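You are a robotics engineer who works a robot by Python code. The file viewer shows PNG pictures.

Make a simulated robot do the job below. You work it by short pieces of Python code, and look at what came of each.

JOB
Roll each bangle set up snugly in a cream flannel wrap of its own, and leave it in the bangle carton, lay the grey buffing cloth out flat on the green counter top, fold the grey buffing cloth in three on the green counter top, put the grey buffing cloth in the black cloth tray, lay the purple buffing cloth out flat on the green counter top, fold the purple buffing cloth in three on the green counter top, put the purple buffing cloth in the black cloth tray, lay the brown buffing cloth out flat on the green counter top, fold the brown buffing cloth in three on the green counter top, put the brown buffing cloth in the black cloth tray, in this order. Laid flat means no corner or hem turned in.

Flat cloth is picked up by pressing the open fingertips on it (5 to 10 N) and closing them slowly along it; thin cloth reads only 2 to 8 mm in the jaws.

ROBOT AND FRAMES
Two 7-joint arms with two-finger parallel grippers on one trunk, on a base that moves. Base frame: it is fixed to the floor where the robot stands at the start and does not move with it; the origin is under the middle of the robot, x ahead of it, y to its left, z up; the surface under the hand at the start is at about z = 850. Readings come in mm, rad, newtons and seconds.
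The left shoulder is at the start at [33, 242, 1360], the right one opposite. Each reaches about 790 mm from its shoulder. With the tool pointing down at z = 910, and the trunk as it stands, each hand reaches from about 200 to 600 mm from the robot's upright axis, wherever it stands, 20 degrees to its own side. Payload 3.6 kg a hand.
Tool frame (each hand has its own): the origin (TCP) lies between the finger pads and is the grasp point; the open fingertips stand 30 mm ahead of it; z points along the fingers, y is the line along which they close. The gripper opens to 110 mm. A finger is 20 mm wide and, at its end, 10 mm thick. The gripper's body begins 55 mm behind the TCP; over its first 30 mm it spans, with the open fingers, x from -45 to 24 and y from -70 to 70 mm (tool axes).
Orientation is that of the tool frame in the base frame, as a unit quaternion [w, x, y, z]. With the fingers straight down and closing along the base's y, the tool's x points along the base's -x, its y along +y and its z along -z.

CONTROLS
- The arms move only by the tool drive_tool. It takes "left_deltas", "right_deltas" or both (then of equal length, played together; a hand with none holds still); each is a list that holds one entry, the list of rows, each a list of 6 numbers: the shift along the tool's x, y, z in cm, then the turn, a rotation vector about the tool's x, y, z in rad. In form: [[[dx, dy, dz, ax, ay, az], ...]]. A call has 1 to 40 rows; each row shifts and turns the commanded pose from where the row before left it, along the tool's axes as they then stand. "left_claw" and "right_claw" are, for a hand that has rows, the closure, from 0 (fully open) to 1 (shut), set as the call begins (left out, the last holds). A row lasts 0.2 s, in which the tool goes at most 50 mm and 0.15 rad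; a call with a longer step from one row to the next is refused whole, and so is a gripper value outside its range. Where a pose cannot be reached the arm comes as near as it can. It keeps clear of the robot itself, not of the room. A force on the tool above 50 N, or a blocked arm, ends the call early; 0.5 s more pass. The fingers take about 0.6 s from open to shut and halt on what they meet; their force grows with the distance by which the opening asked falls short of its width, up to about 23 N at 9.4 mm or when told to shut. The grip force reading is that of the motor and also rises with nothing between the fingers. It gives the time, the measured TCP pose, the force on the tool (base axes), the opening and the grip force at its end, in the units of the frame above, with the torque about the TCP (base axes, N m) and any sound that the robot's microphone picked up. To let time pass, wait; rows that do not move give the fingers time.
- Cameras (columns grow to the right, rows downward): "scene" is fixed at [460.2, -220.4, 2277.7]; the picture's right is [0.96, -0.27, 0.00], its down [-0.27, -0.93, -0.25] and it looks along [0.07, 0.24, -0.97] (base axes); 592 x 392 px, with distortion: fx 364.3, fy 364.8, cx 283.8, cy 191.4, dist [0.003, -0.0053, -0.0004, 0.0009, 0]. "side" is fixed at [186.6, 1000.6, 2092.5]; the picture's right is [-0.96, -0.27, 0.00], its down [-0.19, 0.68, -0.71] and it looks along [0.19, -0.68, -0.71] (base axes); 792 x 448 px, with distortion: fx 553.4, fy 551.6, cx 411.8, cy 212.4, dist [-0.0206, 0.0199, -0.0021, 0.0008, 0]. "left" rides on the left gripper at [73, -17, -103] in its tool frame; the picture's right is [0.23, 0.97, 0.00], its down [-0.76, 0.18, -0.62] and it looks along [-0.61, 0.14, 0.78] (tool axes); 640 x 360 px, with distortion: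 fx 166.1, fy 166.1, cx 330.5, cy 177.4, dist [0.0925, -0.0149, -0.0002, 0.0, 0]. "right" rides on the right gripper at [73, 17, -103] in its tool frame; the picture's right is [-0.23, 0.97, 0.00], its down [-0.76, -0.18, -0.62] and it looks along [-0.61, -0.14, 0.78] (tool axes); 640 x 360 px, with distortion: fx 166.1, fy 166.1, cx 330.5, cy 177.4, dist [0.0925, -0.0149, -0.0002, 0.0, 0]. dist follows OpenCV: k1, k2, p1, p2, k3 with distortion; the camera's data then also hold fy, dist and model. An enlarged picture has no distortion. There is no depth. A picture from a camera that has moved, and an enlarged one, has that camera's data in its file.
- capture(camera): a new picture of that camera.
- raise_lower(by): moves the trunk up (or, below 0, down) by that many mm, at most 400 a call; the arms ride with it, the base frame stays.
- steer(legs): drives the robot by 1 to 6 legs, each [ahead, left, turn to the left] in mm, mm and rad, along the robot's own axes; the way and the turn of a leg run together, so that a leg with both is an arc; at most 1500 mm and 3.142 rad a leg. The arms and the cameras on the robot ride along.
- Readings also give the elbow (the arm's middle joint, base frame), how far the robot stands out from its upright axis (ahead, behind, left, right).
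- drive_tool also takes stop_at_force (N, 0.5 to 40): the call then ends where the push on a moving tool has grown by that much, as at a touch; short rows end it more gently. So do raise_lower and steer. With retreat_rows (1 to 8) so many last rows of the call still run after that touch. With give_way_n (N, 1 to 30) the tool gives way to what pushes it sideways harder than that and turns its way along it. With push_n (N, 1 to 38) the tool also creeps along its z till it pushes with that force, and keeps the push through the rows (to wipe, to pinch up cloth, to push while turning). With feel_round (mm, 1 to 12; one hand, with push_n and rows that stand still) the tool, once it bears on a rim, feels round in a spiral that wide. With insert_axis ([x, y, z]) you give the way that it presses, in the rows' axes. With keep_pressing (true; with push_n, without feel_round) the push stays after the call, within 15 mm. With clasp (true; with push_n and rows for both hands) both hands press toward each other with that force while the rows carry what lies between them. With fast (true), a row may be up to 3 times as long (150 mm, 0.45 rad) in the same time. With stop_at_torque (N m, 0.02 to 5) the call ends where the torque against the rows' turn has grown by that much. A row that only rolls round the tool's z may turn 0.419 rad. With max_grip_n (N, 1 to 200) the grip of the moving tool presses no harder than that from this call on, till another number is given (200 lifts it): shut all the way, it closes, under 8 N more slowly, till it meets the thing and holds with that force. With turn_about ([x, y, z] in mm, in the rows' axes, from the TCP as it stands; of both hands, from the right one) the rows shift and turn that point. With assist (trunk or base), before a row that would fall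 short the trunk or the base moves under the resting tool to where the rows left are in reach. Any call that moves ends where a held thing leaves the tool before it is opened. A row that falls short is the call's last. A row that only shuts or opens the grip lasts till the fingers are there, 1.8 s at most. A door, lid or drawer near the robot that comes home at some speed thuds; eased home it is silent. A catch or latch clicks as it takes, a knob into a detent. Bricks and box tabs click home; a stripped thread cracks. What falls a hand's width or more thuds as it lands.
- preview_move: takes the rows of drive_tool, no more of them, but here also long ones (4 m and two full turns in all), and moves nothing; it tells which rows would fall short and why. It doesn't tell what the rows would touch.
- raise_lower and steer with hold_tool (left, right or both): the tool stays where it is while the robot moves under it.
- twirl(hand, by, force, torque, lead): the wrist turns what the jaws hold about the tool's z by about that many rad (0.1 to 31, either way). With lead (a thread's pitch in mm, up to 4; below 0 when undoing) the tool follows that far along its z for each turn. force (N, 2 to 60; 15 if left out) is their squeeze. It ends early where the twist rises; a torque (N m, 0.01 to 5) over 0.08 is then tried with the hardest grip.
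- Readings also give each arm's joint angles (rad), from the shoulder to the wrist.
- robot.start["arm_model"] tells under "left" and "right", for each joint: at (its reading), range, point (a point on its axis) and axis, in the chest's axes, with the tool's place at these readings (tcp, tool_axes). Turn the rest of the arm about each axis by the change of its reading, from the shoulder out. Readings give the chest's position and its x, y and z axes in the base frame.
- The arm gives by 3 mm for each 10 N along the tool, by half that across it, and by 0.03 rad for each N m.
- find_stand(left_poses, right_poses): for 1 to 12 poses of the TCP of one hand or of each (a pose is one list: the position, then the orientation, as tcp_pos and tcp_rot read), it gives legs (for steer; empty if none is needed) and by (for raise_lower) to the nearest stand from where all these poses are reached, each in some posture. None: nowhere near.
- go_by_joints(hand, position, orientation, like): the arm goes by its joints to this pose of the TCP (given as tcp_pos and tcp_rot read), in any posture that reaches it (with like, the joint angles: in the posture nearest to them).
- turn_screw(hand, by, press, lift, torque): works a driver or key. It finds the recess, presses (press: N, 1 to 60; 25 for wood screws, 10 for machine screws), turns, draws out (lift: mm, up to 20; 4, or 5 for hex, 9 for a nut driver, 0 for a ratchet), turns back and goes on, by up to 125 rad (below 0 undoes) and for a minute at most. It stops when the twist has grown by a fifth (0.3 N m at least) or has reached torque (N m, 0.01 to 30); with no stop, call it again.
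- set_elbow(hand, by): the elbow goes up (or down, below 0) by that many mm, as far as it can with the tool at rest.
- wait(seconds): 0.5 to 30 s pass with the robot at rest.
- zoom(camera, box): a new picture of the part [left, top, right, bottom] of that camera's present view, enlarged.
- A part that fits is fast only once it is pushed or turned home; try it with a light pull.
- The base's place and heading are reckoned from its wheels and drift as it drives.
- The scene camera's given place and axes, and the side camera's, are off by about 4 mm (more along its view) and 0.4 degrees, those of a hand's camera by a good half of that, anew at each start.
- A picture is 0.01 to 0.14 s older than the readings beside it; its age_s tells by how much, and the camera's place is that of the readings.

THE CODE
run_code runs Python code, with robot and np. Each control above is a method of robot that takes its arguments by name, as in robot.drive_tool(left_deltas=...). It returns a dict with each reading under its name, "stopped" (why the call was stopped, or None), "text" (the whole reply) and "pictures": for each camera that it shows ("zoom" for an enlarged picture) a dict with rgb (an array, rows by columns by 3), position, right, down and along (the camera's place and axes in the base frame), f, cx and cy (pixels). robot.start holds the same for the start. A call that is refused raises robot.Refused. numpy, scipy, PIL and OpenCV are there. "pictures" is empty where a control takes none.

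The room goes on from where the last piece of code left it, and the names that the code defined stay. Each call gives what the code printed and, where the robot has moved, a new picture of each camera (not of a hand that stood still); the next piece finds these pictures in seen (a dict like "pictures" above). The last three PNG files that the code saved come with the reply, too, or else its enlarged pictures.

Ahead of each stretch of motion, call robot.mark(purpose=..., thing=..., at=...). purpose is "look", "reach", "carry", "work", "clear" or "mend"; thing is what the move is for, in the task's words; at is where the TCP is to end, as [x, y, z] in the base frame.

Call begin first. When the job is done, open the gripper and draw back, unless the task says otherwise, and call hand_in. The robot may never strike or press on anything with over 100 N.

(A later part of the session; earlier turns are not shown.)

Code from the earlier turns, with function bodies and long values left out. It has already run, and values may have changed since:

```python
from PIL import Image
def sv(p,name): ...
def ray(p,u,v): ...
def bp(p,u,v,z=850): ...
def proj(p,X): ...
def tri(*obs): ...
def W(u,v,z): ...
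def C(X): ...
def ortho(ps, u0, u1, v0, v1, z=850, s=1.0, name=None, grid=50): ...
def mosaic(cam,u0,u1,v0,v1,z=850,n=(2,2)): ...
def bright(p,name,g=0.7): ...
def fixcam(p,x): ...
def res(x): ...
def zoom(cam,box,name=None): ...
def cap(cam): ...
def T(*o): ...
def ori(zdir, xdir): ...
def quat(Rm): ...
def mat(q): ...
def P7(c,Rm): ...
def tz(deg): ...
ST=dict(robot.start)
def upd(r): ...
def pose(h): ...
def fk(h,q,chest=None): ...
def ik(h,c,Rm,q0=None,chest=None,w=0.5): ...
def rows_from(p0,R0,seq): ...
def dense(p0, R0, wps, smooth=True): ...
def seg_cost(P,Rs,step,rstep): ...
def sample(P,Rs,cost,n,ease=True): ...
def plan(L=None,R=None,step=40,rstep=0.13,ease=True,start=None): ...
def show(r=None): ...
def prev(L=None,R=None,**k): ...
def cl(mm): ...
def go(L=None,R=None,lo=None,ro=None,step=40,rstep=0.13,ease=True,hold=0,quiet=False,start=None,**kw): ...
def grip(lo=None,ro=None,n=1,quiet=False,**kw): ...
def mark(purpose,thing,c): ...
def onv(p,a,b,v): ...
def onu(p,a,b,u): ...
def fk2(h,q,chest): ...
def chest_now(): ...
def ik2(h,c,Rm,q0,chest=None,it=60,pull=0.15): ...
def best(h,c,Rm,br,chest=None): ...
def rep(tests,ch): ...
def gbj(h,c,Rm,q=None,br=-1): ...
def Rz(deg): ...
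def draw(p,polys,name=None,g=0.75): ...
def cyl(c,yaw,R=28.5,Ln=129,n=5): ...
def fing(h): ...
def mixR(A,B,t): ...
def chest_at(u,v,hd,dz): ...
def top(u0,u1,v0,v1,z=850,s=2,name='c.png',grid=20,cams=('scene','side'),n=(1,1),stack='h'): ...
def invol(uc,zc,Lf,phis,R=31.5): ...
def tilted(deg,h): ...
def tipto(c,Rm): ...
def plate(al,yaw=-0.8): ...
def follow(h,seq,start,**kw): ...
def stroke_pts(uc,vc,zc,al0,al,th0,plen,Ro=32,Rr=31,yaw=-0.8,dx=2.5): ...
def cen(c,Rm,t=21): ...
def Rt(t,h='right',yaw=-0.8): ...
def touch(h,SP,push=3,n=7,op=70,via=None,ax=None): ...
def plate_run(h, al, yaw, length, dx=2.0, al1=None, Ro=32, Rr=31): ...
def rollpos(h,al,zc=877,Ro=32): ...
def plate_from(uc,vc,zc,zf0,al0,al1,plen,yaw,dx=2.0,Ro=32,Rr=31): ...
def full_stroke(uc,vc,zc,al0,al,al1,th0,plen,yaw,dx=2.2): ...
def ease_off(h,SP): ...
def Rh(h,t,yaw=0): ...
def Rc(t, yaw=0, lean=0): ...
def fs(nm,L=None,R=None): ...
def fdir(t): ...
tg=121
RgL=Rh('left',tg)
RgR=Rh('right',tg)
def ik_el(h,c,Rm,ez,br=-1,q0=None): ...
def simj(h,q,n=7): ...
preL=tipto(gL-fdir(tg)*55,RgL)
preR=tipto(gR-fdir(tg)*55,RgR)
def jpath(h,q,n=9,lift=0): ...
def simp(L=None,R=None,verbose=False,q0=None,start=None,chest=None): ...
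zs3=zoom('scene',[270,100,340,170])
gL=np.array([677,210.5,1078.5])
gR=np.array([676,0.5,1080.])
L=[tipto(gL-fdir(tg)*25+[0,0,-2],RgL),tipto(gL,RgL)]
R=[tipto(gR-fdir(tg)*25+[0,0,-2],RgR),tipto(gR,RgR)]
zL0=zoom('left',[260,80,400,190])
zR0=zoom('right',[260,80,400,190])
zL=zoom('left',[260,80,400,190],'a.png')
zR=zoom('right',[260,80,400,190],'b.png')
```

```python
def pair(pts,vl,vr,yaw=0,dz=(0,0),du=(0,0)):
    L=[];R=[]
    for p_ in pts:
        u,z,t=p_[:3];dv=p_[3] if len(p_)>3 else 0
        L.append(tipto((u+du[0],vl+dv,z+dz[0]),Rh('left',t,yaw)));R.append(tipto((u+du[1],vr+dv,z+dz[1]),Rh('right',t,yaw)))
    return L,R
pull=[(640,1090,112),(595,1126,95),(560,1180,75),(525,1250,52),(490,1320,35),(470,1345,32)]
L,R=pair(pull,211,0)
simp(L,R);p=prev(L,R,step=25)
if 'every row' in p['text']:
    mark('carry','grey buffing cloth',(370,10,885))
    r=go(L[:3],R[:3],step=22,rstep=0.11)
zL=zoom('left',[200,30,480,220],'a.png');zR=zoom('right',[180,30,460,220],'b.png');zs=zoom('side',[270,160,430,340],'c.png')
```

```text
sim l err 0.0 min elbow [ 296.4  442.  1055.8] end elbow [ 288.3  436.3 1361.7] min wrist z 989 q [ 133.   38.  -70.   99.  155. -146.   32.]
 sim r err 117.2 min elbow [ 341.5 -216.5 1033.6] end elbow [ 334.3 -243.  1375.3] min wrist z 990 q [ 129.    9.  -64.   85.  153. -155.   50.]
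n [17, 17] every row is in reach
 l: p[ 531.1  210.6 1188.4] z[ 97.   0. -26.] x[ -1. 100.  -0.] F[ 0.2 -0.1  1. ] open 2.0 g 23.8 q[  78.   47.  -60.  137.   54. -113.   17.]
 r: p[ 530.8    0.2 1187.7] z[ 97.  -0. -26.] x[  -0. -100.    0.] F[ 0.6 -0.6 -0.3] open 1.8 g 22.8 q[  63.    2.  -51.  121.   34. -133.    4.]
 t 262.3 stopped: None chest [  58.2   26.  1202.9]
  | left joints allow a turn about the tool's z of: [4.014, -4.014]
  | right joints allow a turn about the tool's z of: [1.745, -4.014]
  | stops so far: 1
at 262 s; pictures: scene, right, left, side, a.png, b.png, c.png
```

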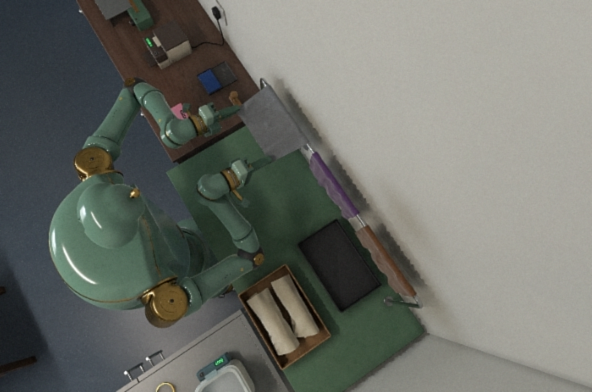

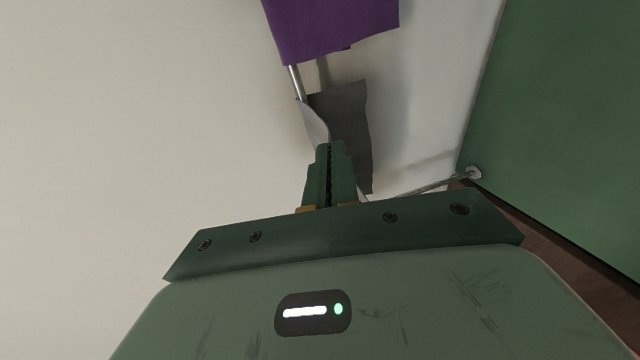

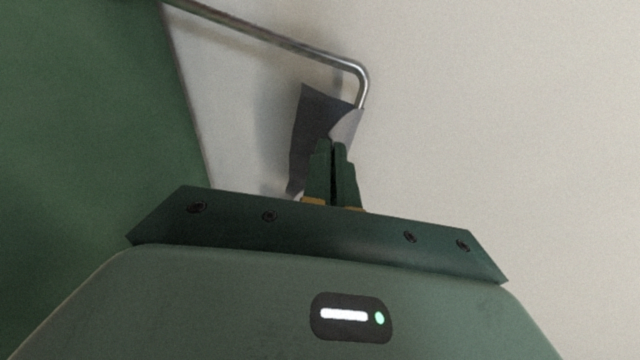

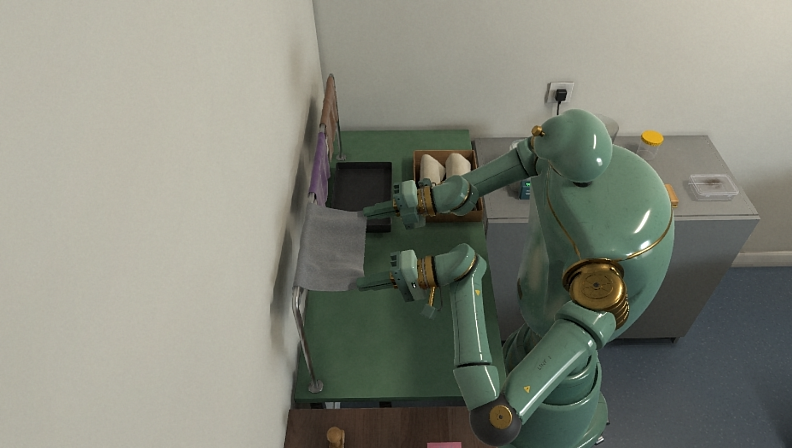

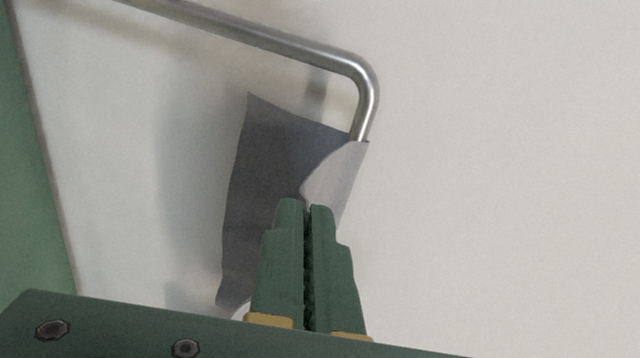

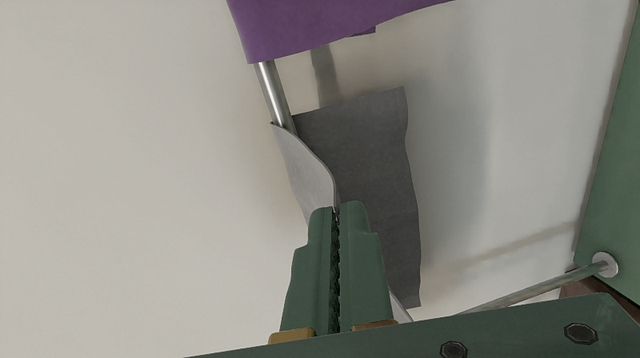

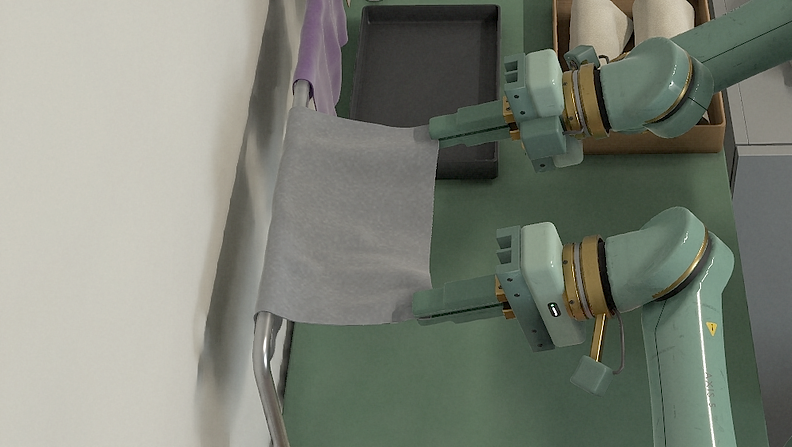

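```python
print(C(ST['left_elbow']),C(ST['right_elbow']))
for nm,pull in dict(a=[(525,1230,68),(490,1275,62),(455,1305,58)],b=[(525,1230,62),(490,1275,52),(455,1305,45)]).items():
    down=[(520,1230,50,-40),(600,1130,45,-85),(625,1095,45,-95)]
    lay=[(600,1068,45,-95),(500,980,45,-95),(392,868,45,-95)]
    L,R=pair(pull,211,0);print(nm);simp(L,R)
    L,R=pair(pull+down,211,0);simp(L,R)
    L,R=pair(pull+down+lay,211,0);simp(L,R);prev(L,R)
```

```text
[ 303.2  476.9 1136.9] [ 342.6 -208.6 1037. ]
a
 sim l err 0.0 min elbow [ 309.2  474.8 1151.5] end elbow [ 294.1  472.7 1300.3] min wrist z 1266 q [ 119.   46.  -58.  132.  128. -140.   41.]
 sim r err 95.6 min elbow [ 339.8 -176.9 1036.4] end elbow [ 334.9  -90.6 1076.6] min wrist z 1265 q [  67.  -21.  -31.  120.   50. -162.    0.]
 sim l err 0.0 min elbow [ 369.9  357.5 1125.6] end elbow [ 369.9  357.5 1125.6] min wrist z 1251 q [  80.   22.  -59.  103.   77. -122.   12.]
 sim r err 94.6 min elbow [ 327.1 -186.8 1015.7] end elbow [ 327.1 -186.8 1015.7] min wrist z 1250 q [  56.   -4.  -20.  104.   52. -140.  -17.]
 sim l err 0.0 min elbow [264.2 401.8 986.1] end elbow [264.2 401.8 986.1] min wrist z 1024 q [  48.   31.  -89.  136.   45. -133.   47.]
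 sim r err 94.8 min elbow [ 145.6 -277.2  901.3] end elbow [  99.3 -321.5  906.4] min wrist z 1023 q [   9.   24.  -50.  139.   17. -113.   -3.]
n [21, 21] every row is in reach
b
 sim l err 0.0 min elbow [ 311.5  473.  1155.3] end elbow [ 291.   464.6 1321. ] min wrist z 1273 q [ 124.   44.  -63.  121.  140. -141.   38.]
 sim r err 137.4 min elbow [ 338.  -166.5 1036.3] end elbow [ 350.1  -93.1 1111.9] min wrist z 1273 q [  74.  -21.  -25.  106.   61. -162.    5.]
 sim l err 0.0 min elbow [ 370.1  358.3 1127. ] end elbow [ 370.1  358.3 1127. ] min wrist z 1251 q [  81.   22.  -59.  103.   77. -122.   12.]
 sim r err 135.4 min elbow [ 327.1 -186.9 1015.7] end elbow [ 327.1 -186.9 1015.7] min wrist z 1250 q [  56.   -4.  -20.  104.   52. -140.  -17.]
 sim l err 0.0 min elbow [265.4 401.8 987.1] end elbow [265.4 401.8 987.1] min wrist z 1024 q [  49.   31.  -89.  136.   45. -133.   47.]
 sim r err 136.7 min elbow [ 146.  -277.2  901.3] end elbow [  99.4 -321.6  906.5] min wrist z 1023 q [   9.   24.  -50.  139.   17. -113.   -3.]
n [21, 21] every row is in reach
at 262 s; pictures: scene, side
```

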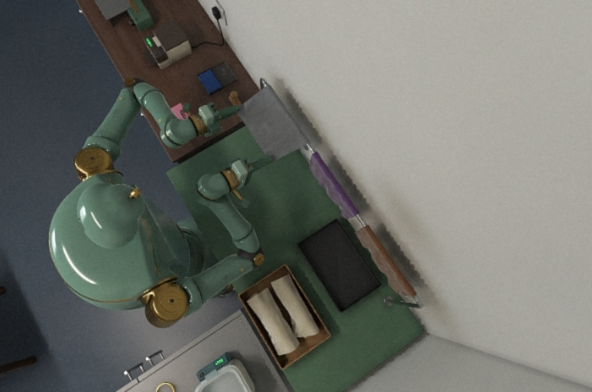

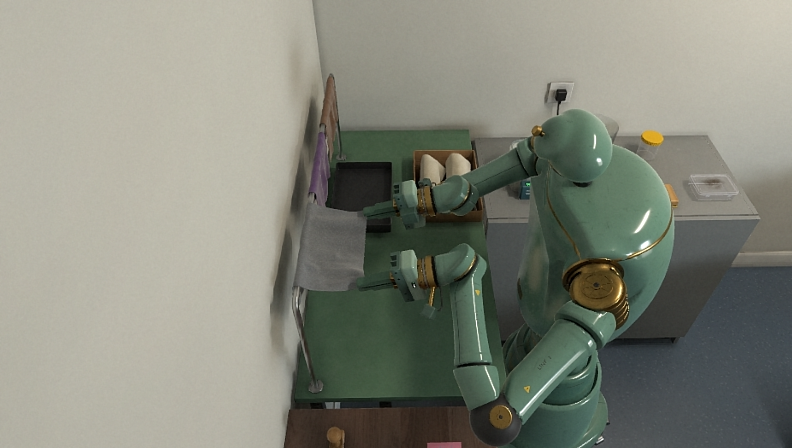

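```python
r=upd(robot.set_elbow(hand='right',by=150));show(r);print(C(ST['left_elbow']),C(ST['right_elbow']))
pull=[(525,1230,66),(490,1275,58),(455,1305,54)]
down=[(520,1230,50,-40),(600,1130,45,-85),(625,1095,45,-95)]
lay=[(600,1068,45,-95),(500,980,45,-95),(392,868,45,-95)]
L,R=pair(pull,211,0);simp(L,R)
L,R=pair(pull+down,211,0);simp(L,R)
L,R=pair(pull+down+lay,211,0);simp(L,R);prev(L,R);
```

```text
l: p[ 531.1  210.7 1188.3] z[ 97.   0. -26.] x[ -1. 100.  -0.] F[0.  0.1 0.9] open 2.0 g 23.2 q[  78.   47.  -60.  137.   54. -113.   17.]
 r: p[ 530.5    0.4 1187.7] z[ 97.   0. -26.] x[   0. -100.   -0.] F[ 0.5 -0.4 -0.3] open 1.8 g 23.3 q[  95.   17.  -81.  121.   64. -132.   43.]
 t 263.7 stopped: None chest [  58.1   26.1 1203.2]
  | stops so far: 1
[ 303.2  476.9 1136.9] [ 381.5 -284.3 1191.9]
 sim l err 0.0 min elbow [ 309.8  474.3 1153. ] end elbow [ 292.9  470.7 1307.2] min wrist z 1268 q [ 121.   45.  -60.  129.  131. -140.   40.]
 sim r err 0.0 min elbow [ 382.6 -278.7 1203. ] end elbow [ 341.3 -271.6 1357.4] min wrist z 1268 q [ 126.   15.  -69.  114.  130. -145.   59.]
 sim l err 0.0 min elbow [ 369.9  358.  1126.5] end elbow [ 369.9  358.  1126.5] min wrist z 1251 q [  80.   22.  -59.  103.   77. -122.   12.]
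 sim r err 0.0 min elbow [ 354.5 -307.9 1091.5] end elbow [ 354.5 -307.9 1091.5] min wrist z 1250 q [  73.   21.  -48.  104.   74. -126.    5.]
 sim l err 0.0 min elbow [264.6 401.8 986.8] end elbow [264.6 401.8 986.8] min wrist z 1024 q [  48.   31.  -89.  136.   45. -133.   47.]
 sim r err 0.0 min elbow [ 208.2 -377.7  967.5] end elbow [ 208.2 -377.7  967.5] min wrist z 1024 q [  36.   36.  -77.  139.   35. -124.   30.]
n [21, 21] every row is in reach
at 264 s; pictures: scene, side
```

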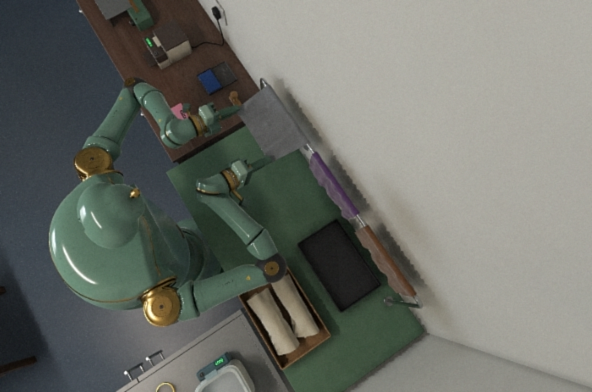

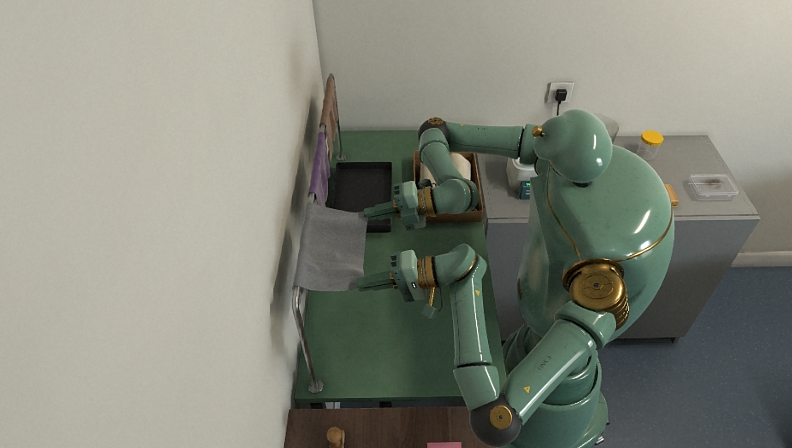

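```python
L,R=pair(pull,211,0)
r=go(L,R,step=22,rstep=0.11,hold=3)
zs=zoom('side',[290,130,470,340],'c.png')
if not r['stopped']:
    L,R=pair([(520,1235,50,-40),(595,1150,45,-85),(622,1112,45,-95)],211,0)
    r=go(L,R,step=24,hold=2);print(C(ST['left_elbow']),C(ST['right_elbow']))
zL=zoom('left',[150,20,480,220],'a.png');zs=zoom('side',[290,180,440,350],'b.png')
```

```text
l: p[ 430.7  211.4 1322.6] z[ 81.  -0. -59.] x[ -0. 100.  -0.] F[0.2 0.  0.9] open 2.0 g 23.2 q[ 123.   46.  -61.  129.  131. -137.   38.]
 r: p[ 430.6    0.9 1322.4] z[ 81.  -0. -58.] x[  -0. -100.    0.] F[ 0.3 -0.5 -0.4] open 1.8 g 23.2 q[ 131.   16.  -73.  114.  127. -136.   54.]
 t 266.2 stopped: None chest [  58.3   26.2 1202.3]
  | left joints allow a turn about the tool's z of: [4.014, -2.618]
  | right joints allow a turn about the tool's z of: [2.443, -4.189]
  | stops so far: 1
 l: p[ 600.9  116.  1133.4] z[ 71.  -0. -71.] x[  0. 100.   0.] F[0.1 0.4 1. ] open 2.0 g 23.3 q[  85.   23.  -61.  103.   81. -122.   14.]
 r: p[ 599.7  -94.7 1133.7] z[ 70.  -0. -71.] x[  -0. -100.   -0.] F[ 0.4 -0.4 -0.4] open 1.8 g 22.8 q[  85.   27.  -61.  104.   82. -119.   11.]
 t 271.0 stopped: None chest [  58.2   26.3 1203.3]
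  | left joints allow a turn about the tool's z of: [3.316, -3.665]
  | right joints allow a turn about the tool's z of: [3.665, -3.142]
  | stops so far: 1
[ 373.2  362.3 1149. ] [ 360.3 -336.3 1152. ]
at 272 s; pictures: scene, right, left, side, c.png, a.png, b.png
```

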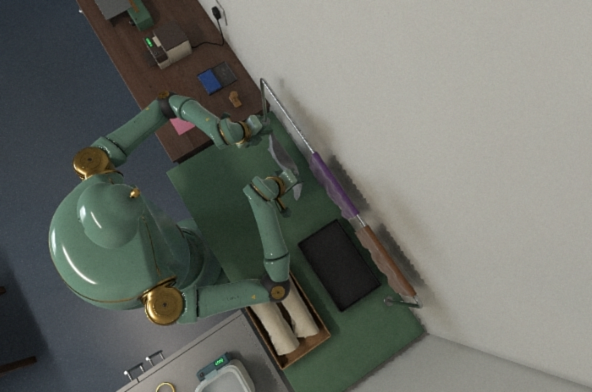

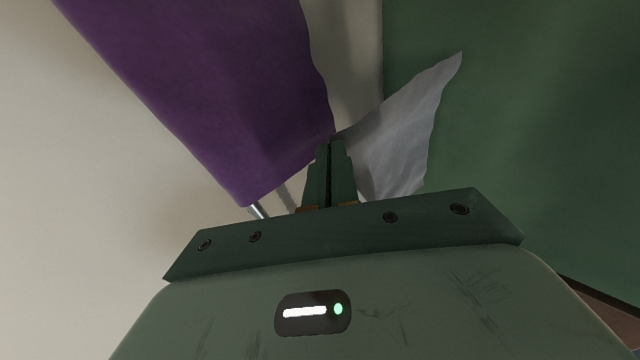

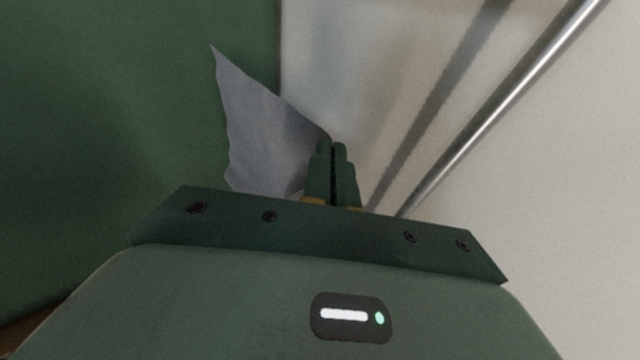

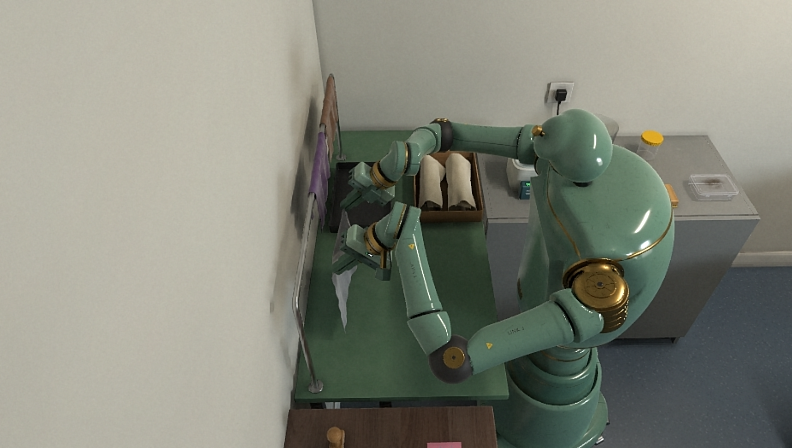

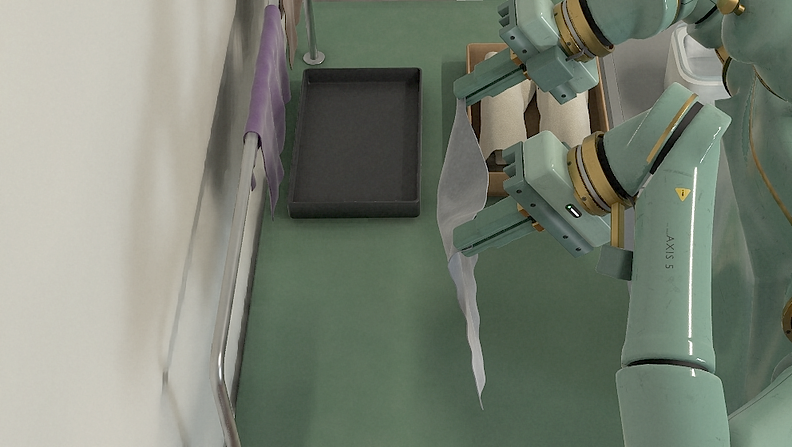

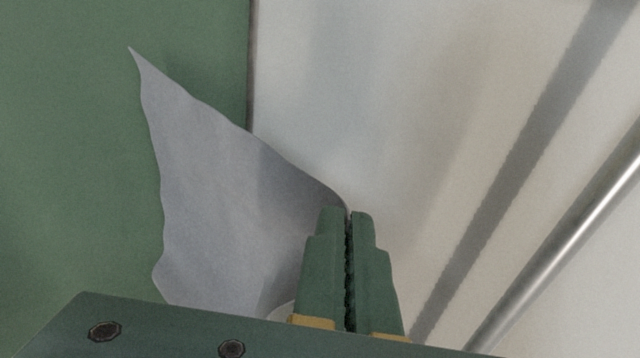

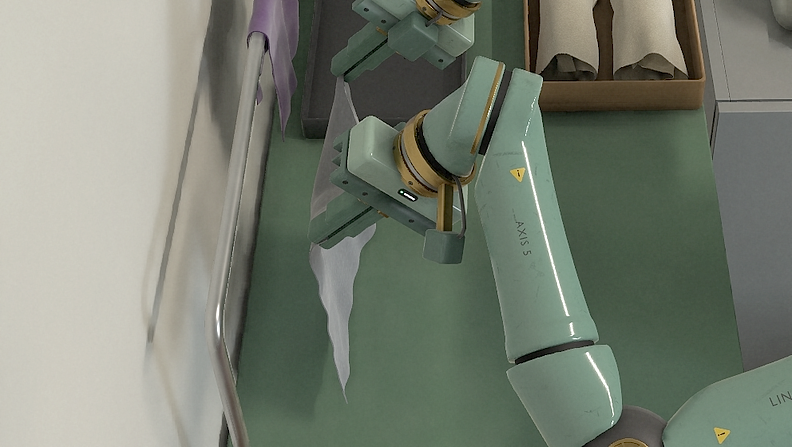

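```python
print('bottom L',T((zL,129,46),(zs,346,403)))
pr_=cap('right');print('bottom R',onv(pr_,462,50,-108))
lay=[(612,1085,45),(585,1055,45),(500,975,44),(420,897,42),(392,869,42)]
L,R=pair(lay,118,-97)
simp(L,R)
q0={}
for h in('left','right'):
    q0[h],e=ik_el(h,*pose(h),1260,q0=np.array(ST[h+'_joint angles']))
simp(L,R,q0=q0);
```

```text
bottom L (array([613.6, 142.9, 886.5]), [3.4, 3.4])
bottom R [ 608.1 -108.   844.9]
 sim l err 0.0 min elbow [276.4 403.9 998.8] end elbow [276.4 403.9 998.8] min wrist z 1033 q [  52.   31.  -89.  136.   51. -133.   49.]
 sim r err 0.0 min elbow [ 254.2 -385.3 1007.2] end elbow [ 254.2 -385.3 1007.2] min wrist z 1032 q [  50.   38.  -88.  139.   46. -126.   42.]
 sim l err 0.0 min elbow [ 362.8  369.4 1114.5] end elbow [ 362.8  369.4 1114.5] min wrist z 1033 q [  83.   24. -119.  136.   62. -123.   74.]
 sim r err 0.0 min elbow [ 338.3 -360.  1109.4] end elbow [ 338.3 -360.  1109.4] min wrist z 1032 q [  81.   32. -118.  139.   55. -119.   67.]
at 272 s; pictures: none, as the robot has not moved
```

```python
r=upd(robot.set_elbow(hand='right',by=80))
lay=[(614,1090,45),(585,1058,45),(500,977,44),(420,897,42),(390,867,42)]
L,R=pair(lay,117.5,-96.5)
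simp(L,R);p=prev(L,R,step=16)
if 'every row' in p['text']:
    mark('carry','grey buffing cloth',L[-1][0])
    r=go(L,R,step=16);print(C(ST['left_elbow']),C(ST['right_elbow']))
top(330,680,-160,180,z=850,s=1.8,cams=('scene','side'))
zL=zoom('left',[240,70,460,210],'a.png');zR=zoom('right',[200,70,420,210],'b.png')
```

```text
sim l err 0.0 min elbow [276.7 403.2 997.8] end elbow [276.7 403.2 997.8] min wrist z 1031 q [  52.   31.  -90.  136.   51. -133.   50.]
 sim r err 0.0 min elbow [ 316.5 -372.9 1075.1] end elbow [ 316.5 -372.9 1075.1] min wrist z 1030 q [  72.   35. -110.  139.   53. -123.   61.]
n [23, 23] every row is in reach
 l: p[369.7 117.6 889.2] z[ 67.  -0. -74.] x[  0. 100.   0.] F[0.3 0.1 1.3] open 2.0 g 22.7 q[  52.   31.  -90.  136.   51. -133.   50.]
 r: p[371.6 -97.9 886.9] z[ 67.  -0. -74.] x[   0. -100.    0.] F[ 0.3 -0.5 -0.1] open 1.8 g 22.7 q[  72.   35. -110.  139.   52. -122.   60.]
 t 279.1 stopped: None chest [  58.3   25.7 1201.9]
  | left joints allow a turn about the tool's z of: [4.712, -3.491]
  | right joints allow a turn about the tool's z of: [3.665, -4.538]
  | stops so far: 1
[276.2 403.7 996.9] [ 314.9 -374.3 1074.9]
at 279 s; pictures: scene, right, left, side, c.png, a.png, b.png
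```

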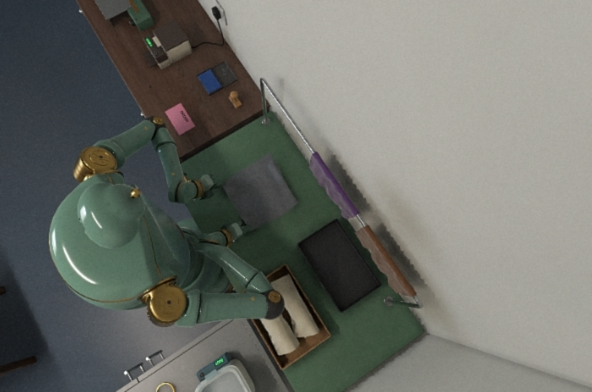

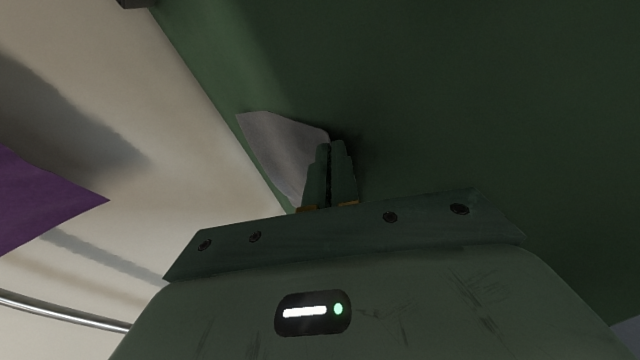

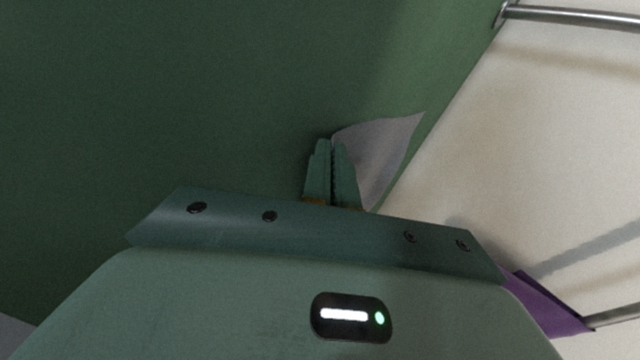

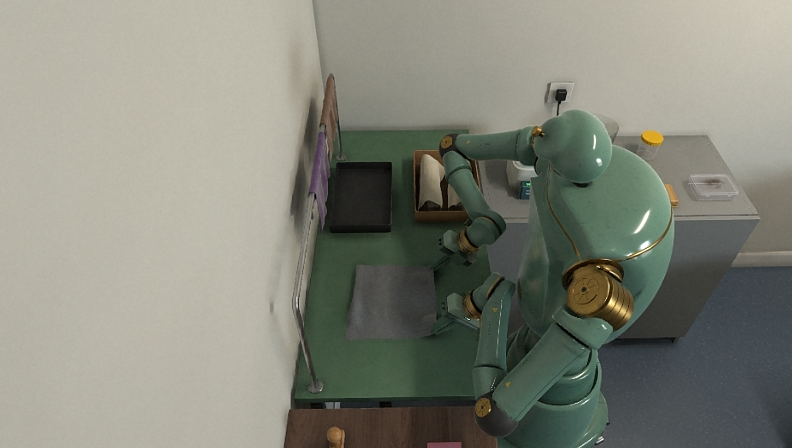

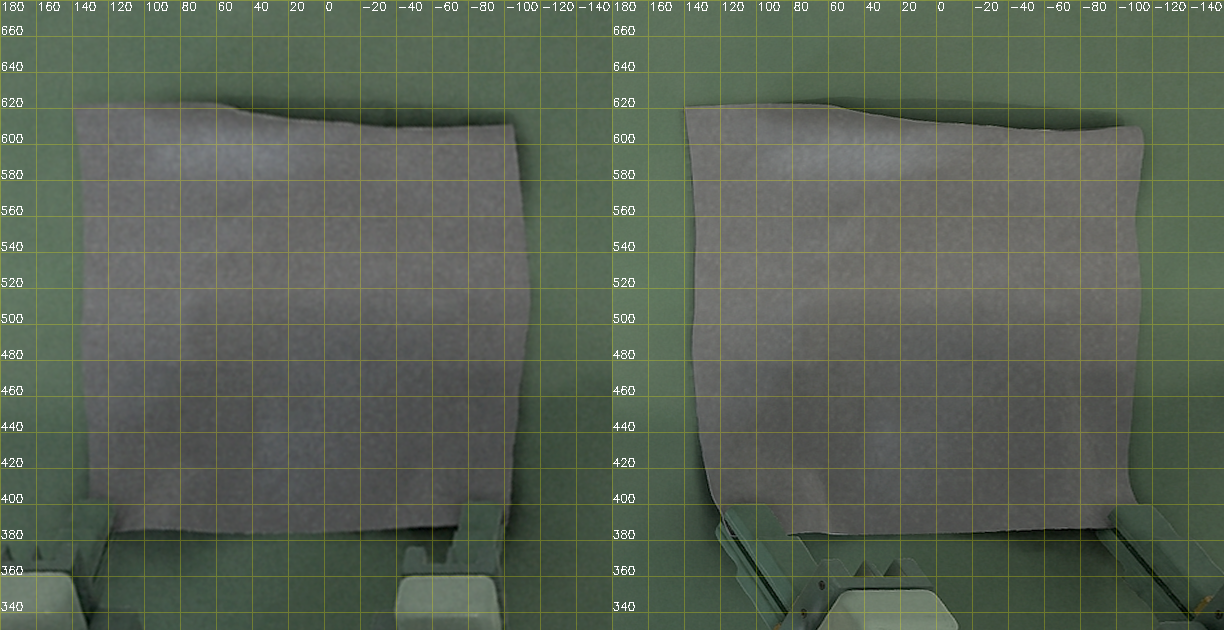

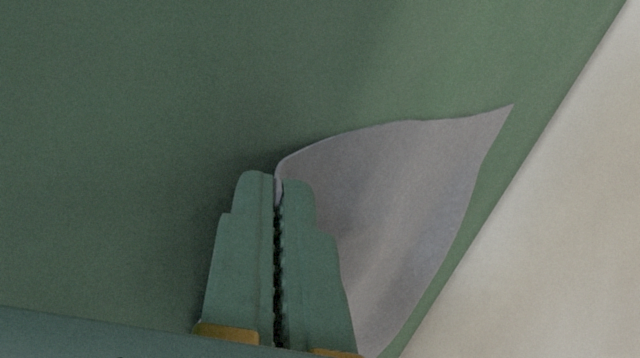

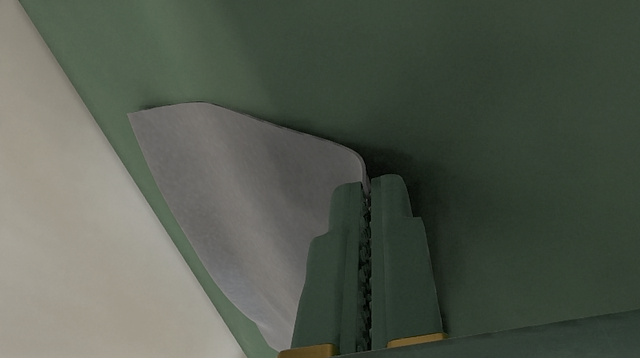

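```python
zs=zoom('side',[335,250,400,345],'a.png')
zR=zoom('right',[220,90,310,215],'b.png')
zL=zoom('left',[350,100,440,215],'c.png')
```

```text
at 279 s; pictures: a.png, b.png, c.png
```

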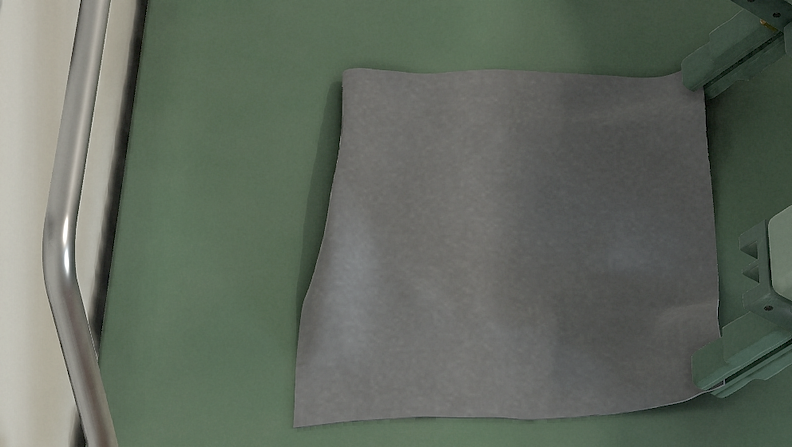

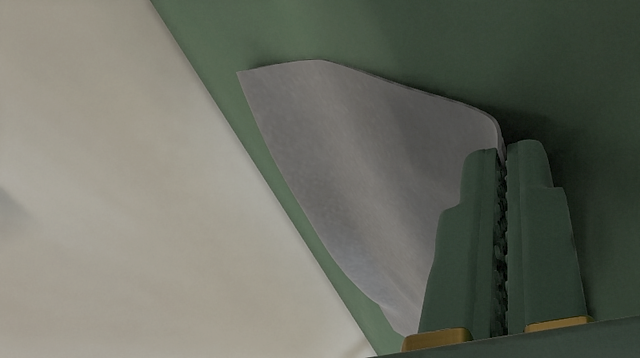

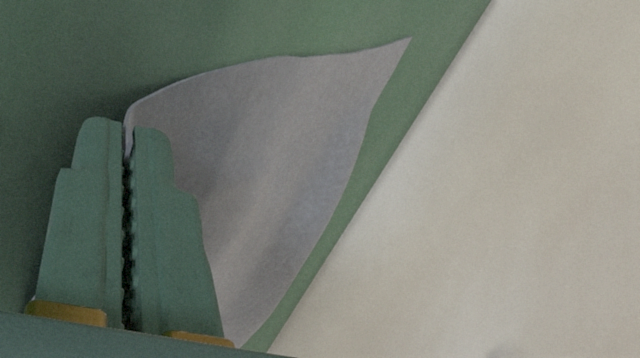

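```python
L,R=pair([(372,874,36),(340,872,28)],117.5,-96.5)
simp(L,R);p=prev(L,R,step=16)
if 'every row' in p['text']:
    mark('mend','grey buffing cloth',L[-1][0])
    r=go(L,R,step=14)
top(300,660,-160,180,z=850,s=1.8,cams=('scene','side'));zs=zoom('side',[345,250,410,345],'a.png')
```

```text
sim l err 0.0 min elbow [265.3 392.6 980.6] end elbow [265.3 392.6 980.6] min wrist z 1047 q [  47.   29.  -80.  141.   79. -150.   60.]
 sim r err 8.8 min elbow [ 317.7 -374.6 1078.8] end elbow [ 323.  -368.4 1081.6] min wrist z 1047 q [  74.   34. -105.  142.   73. -124.   62.]
n [5, 5] right hand would fall short: row 5 (row 5: joint 4 at its end (1 is at the shoulder); short by 5.0 mm and 0.017 rad; the last pose is in reach with the trunk moved by 50.0 mm; with assist the robot looks for a place from which the rows are in reach)
at 279 s; pictures: scene, side, c.png, a.png
```

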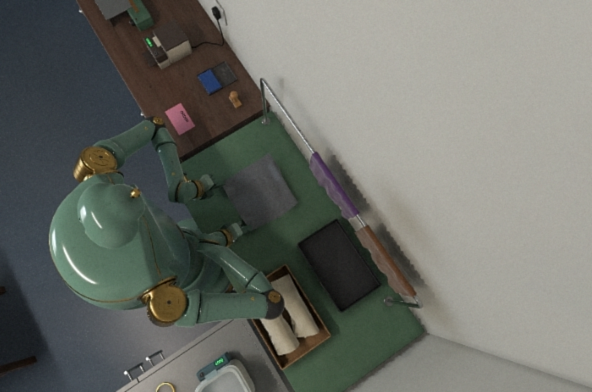

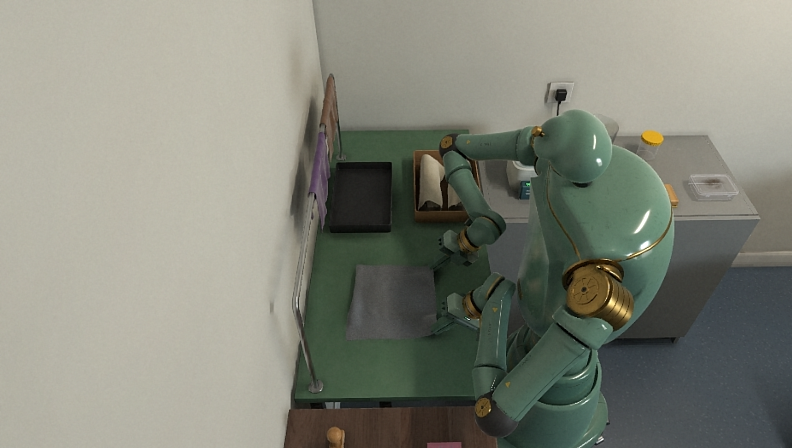

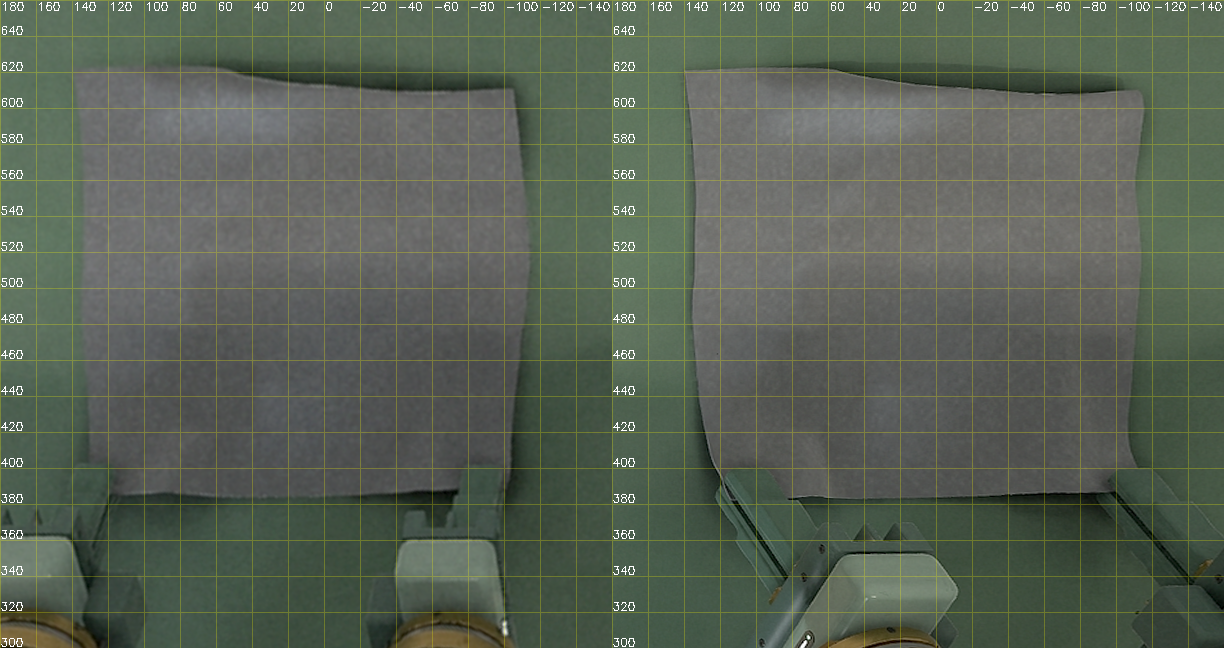

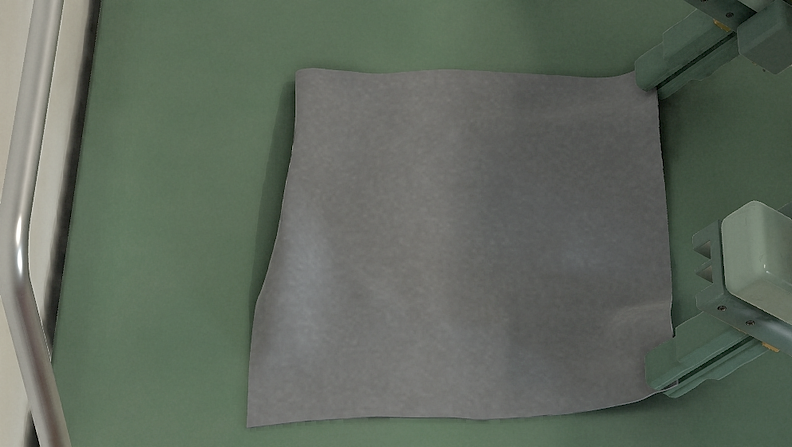

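```python
L,R=pair([(370,873,33),(344,871,25)],117.5,-96.5)
simp(L,R);p=prev(L,R,step=16)
if 'every row' in p['text']:
    mark('mend','grey buffing cloth',L[-1][0])
    r=go(L,R,step=14)
top(300,660,-160,180,z=850,s=1.8,cams=('scene','side'));zs=zoom('side',[345,250,410,345],'a.png')
```

```text
sim l err 0.0 min elbow [274.3 394.6 989.8] end elbow [274.3 394.6 989.8] min wrist z 1048 q [  49.   30.  -80.  140.   82. -146.   59.]
 sim r err 1.7 min elbow [ 318.4 -375.5 1081.5] end elbow [ 322.9 -375.4 1091.2] min wrist z 1047 q [  76.   35. -104.  142.   75. -120.   59.]
n [4, 4] every row is in reach
 l: p[331.6 117.1 898.7] z[ 43.   0. -90.] x[ -1. 100.   0.] F[0.6 0.  1.2] open 2.0 g 23.0 q[  50.   29.  -81.  140.   83. -147.   60.]
 r: p[331.1 -96.1 898.2] z[ 43.   0. -90.] x[   0. -100.   -0.] F[ 0.4 -0.4  0. ] open 1.8 g 23.3 q[  75.   36. -104.  143.   75. -120.   59.]
 t 280.5 stopped: None chest [  58.4   25.8 1201.9]
  | left joints allow a turn about the tool's z of: [4.189, -2.967]
  | right joints allow a turn about the tool's z of: [2.094, -4.363]
  | stops so far: 1
at 281 s; pictures: scene, right, left, side, c.png, a.png
```

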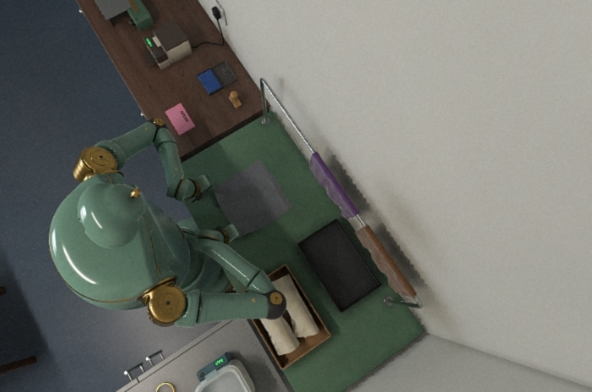

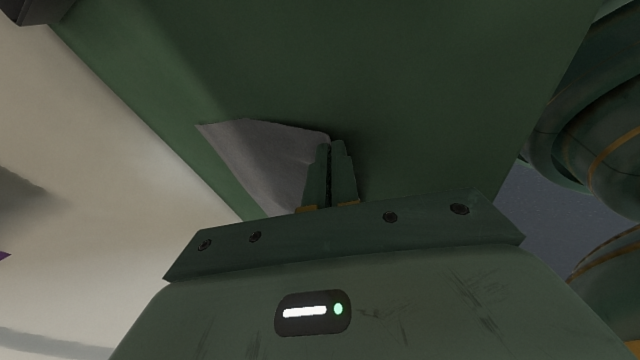

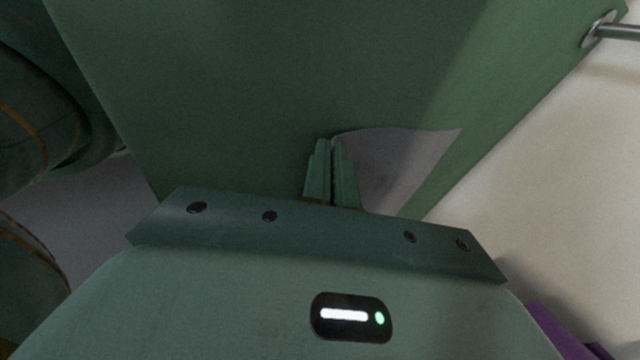

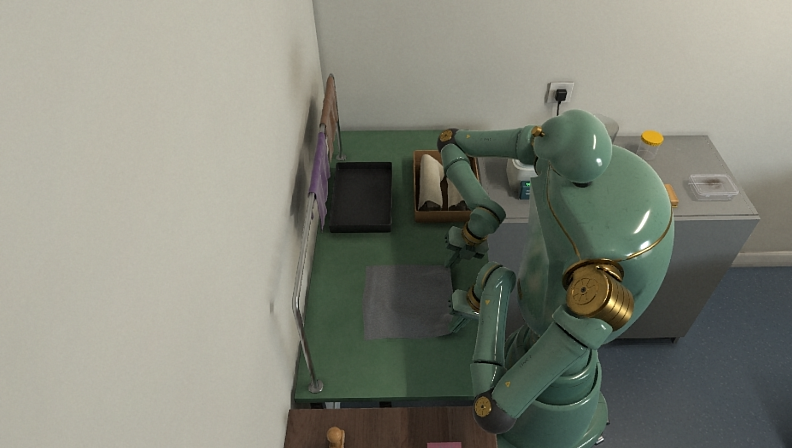

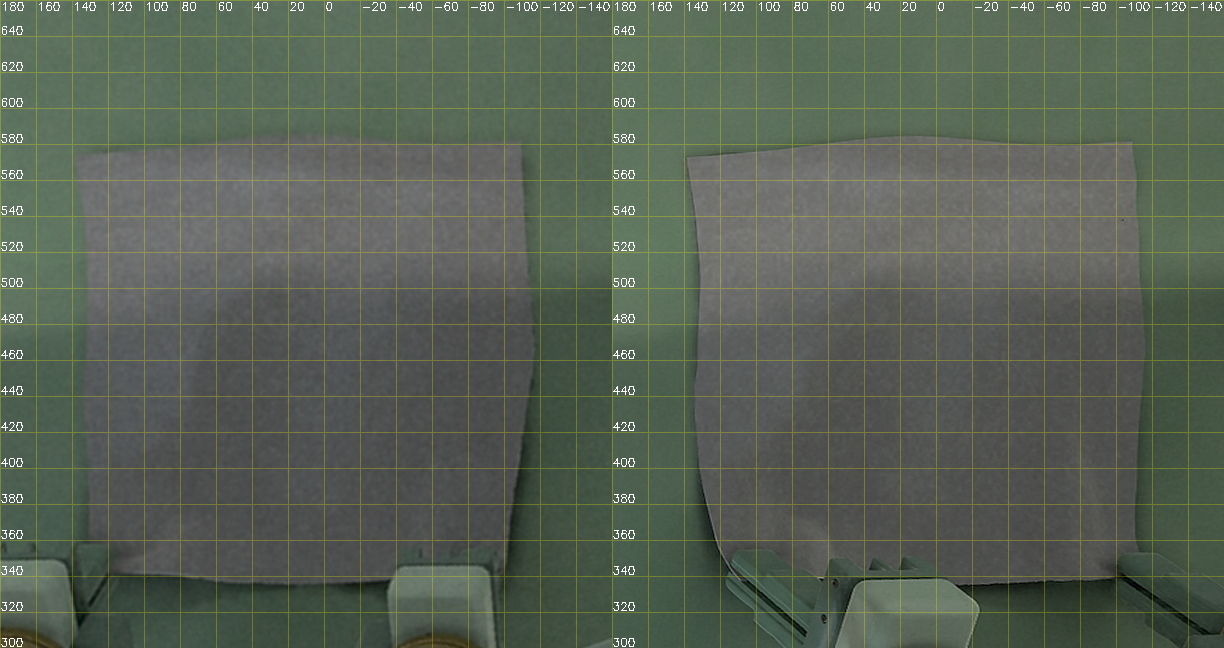

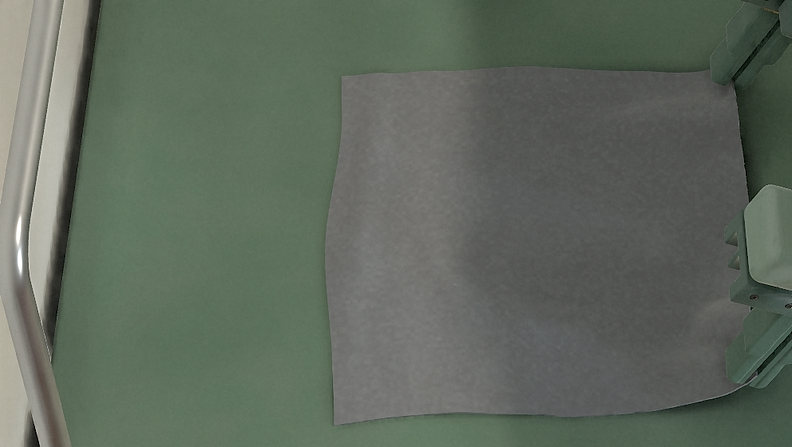

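```python
top(250,740,-280,300,z=851,s=2)
```

```text
at 281 s; pictures: none, as the robot has not moved
```

View /tmp/c.png

```text
The path /tmp/c.png does not exist. Please provide a valid path.
```

```python
import os
print(os.getcwd())
top(250,740,-280,300,z=851,s=1.6)
a=cap('left');b=cap('right')
Image.fromarray(np.vstack([a['rgb'],b['rgb']])).save('a.png')
Image.fromarray(cap('side')['rgb']).save('b.png')
show()
```

```text
/workdir/runs/start0
 l: p[331.6 117.1 898.7] z[ 43.   0. -90.] x[ -1. 100.   0.] F[0.6 0.  1.2] open 2.0 g 23.0 q[  50.   29.  -81.  140.   83. -147.   60.]
 r: p[331.1 -96.1 898.2] z[ 43.   0. -90.] x[   0. -100.   -0.] F[ 0.4 -0.4  0. ] open 1.8 g 23.3 q[  75.   36. -104.  143.   75. -120.   59.]
at 281 s; pictures: c.png, a.png, b.png
```

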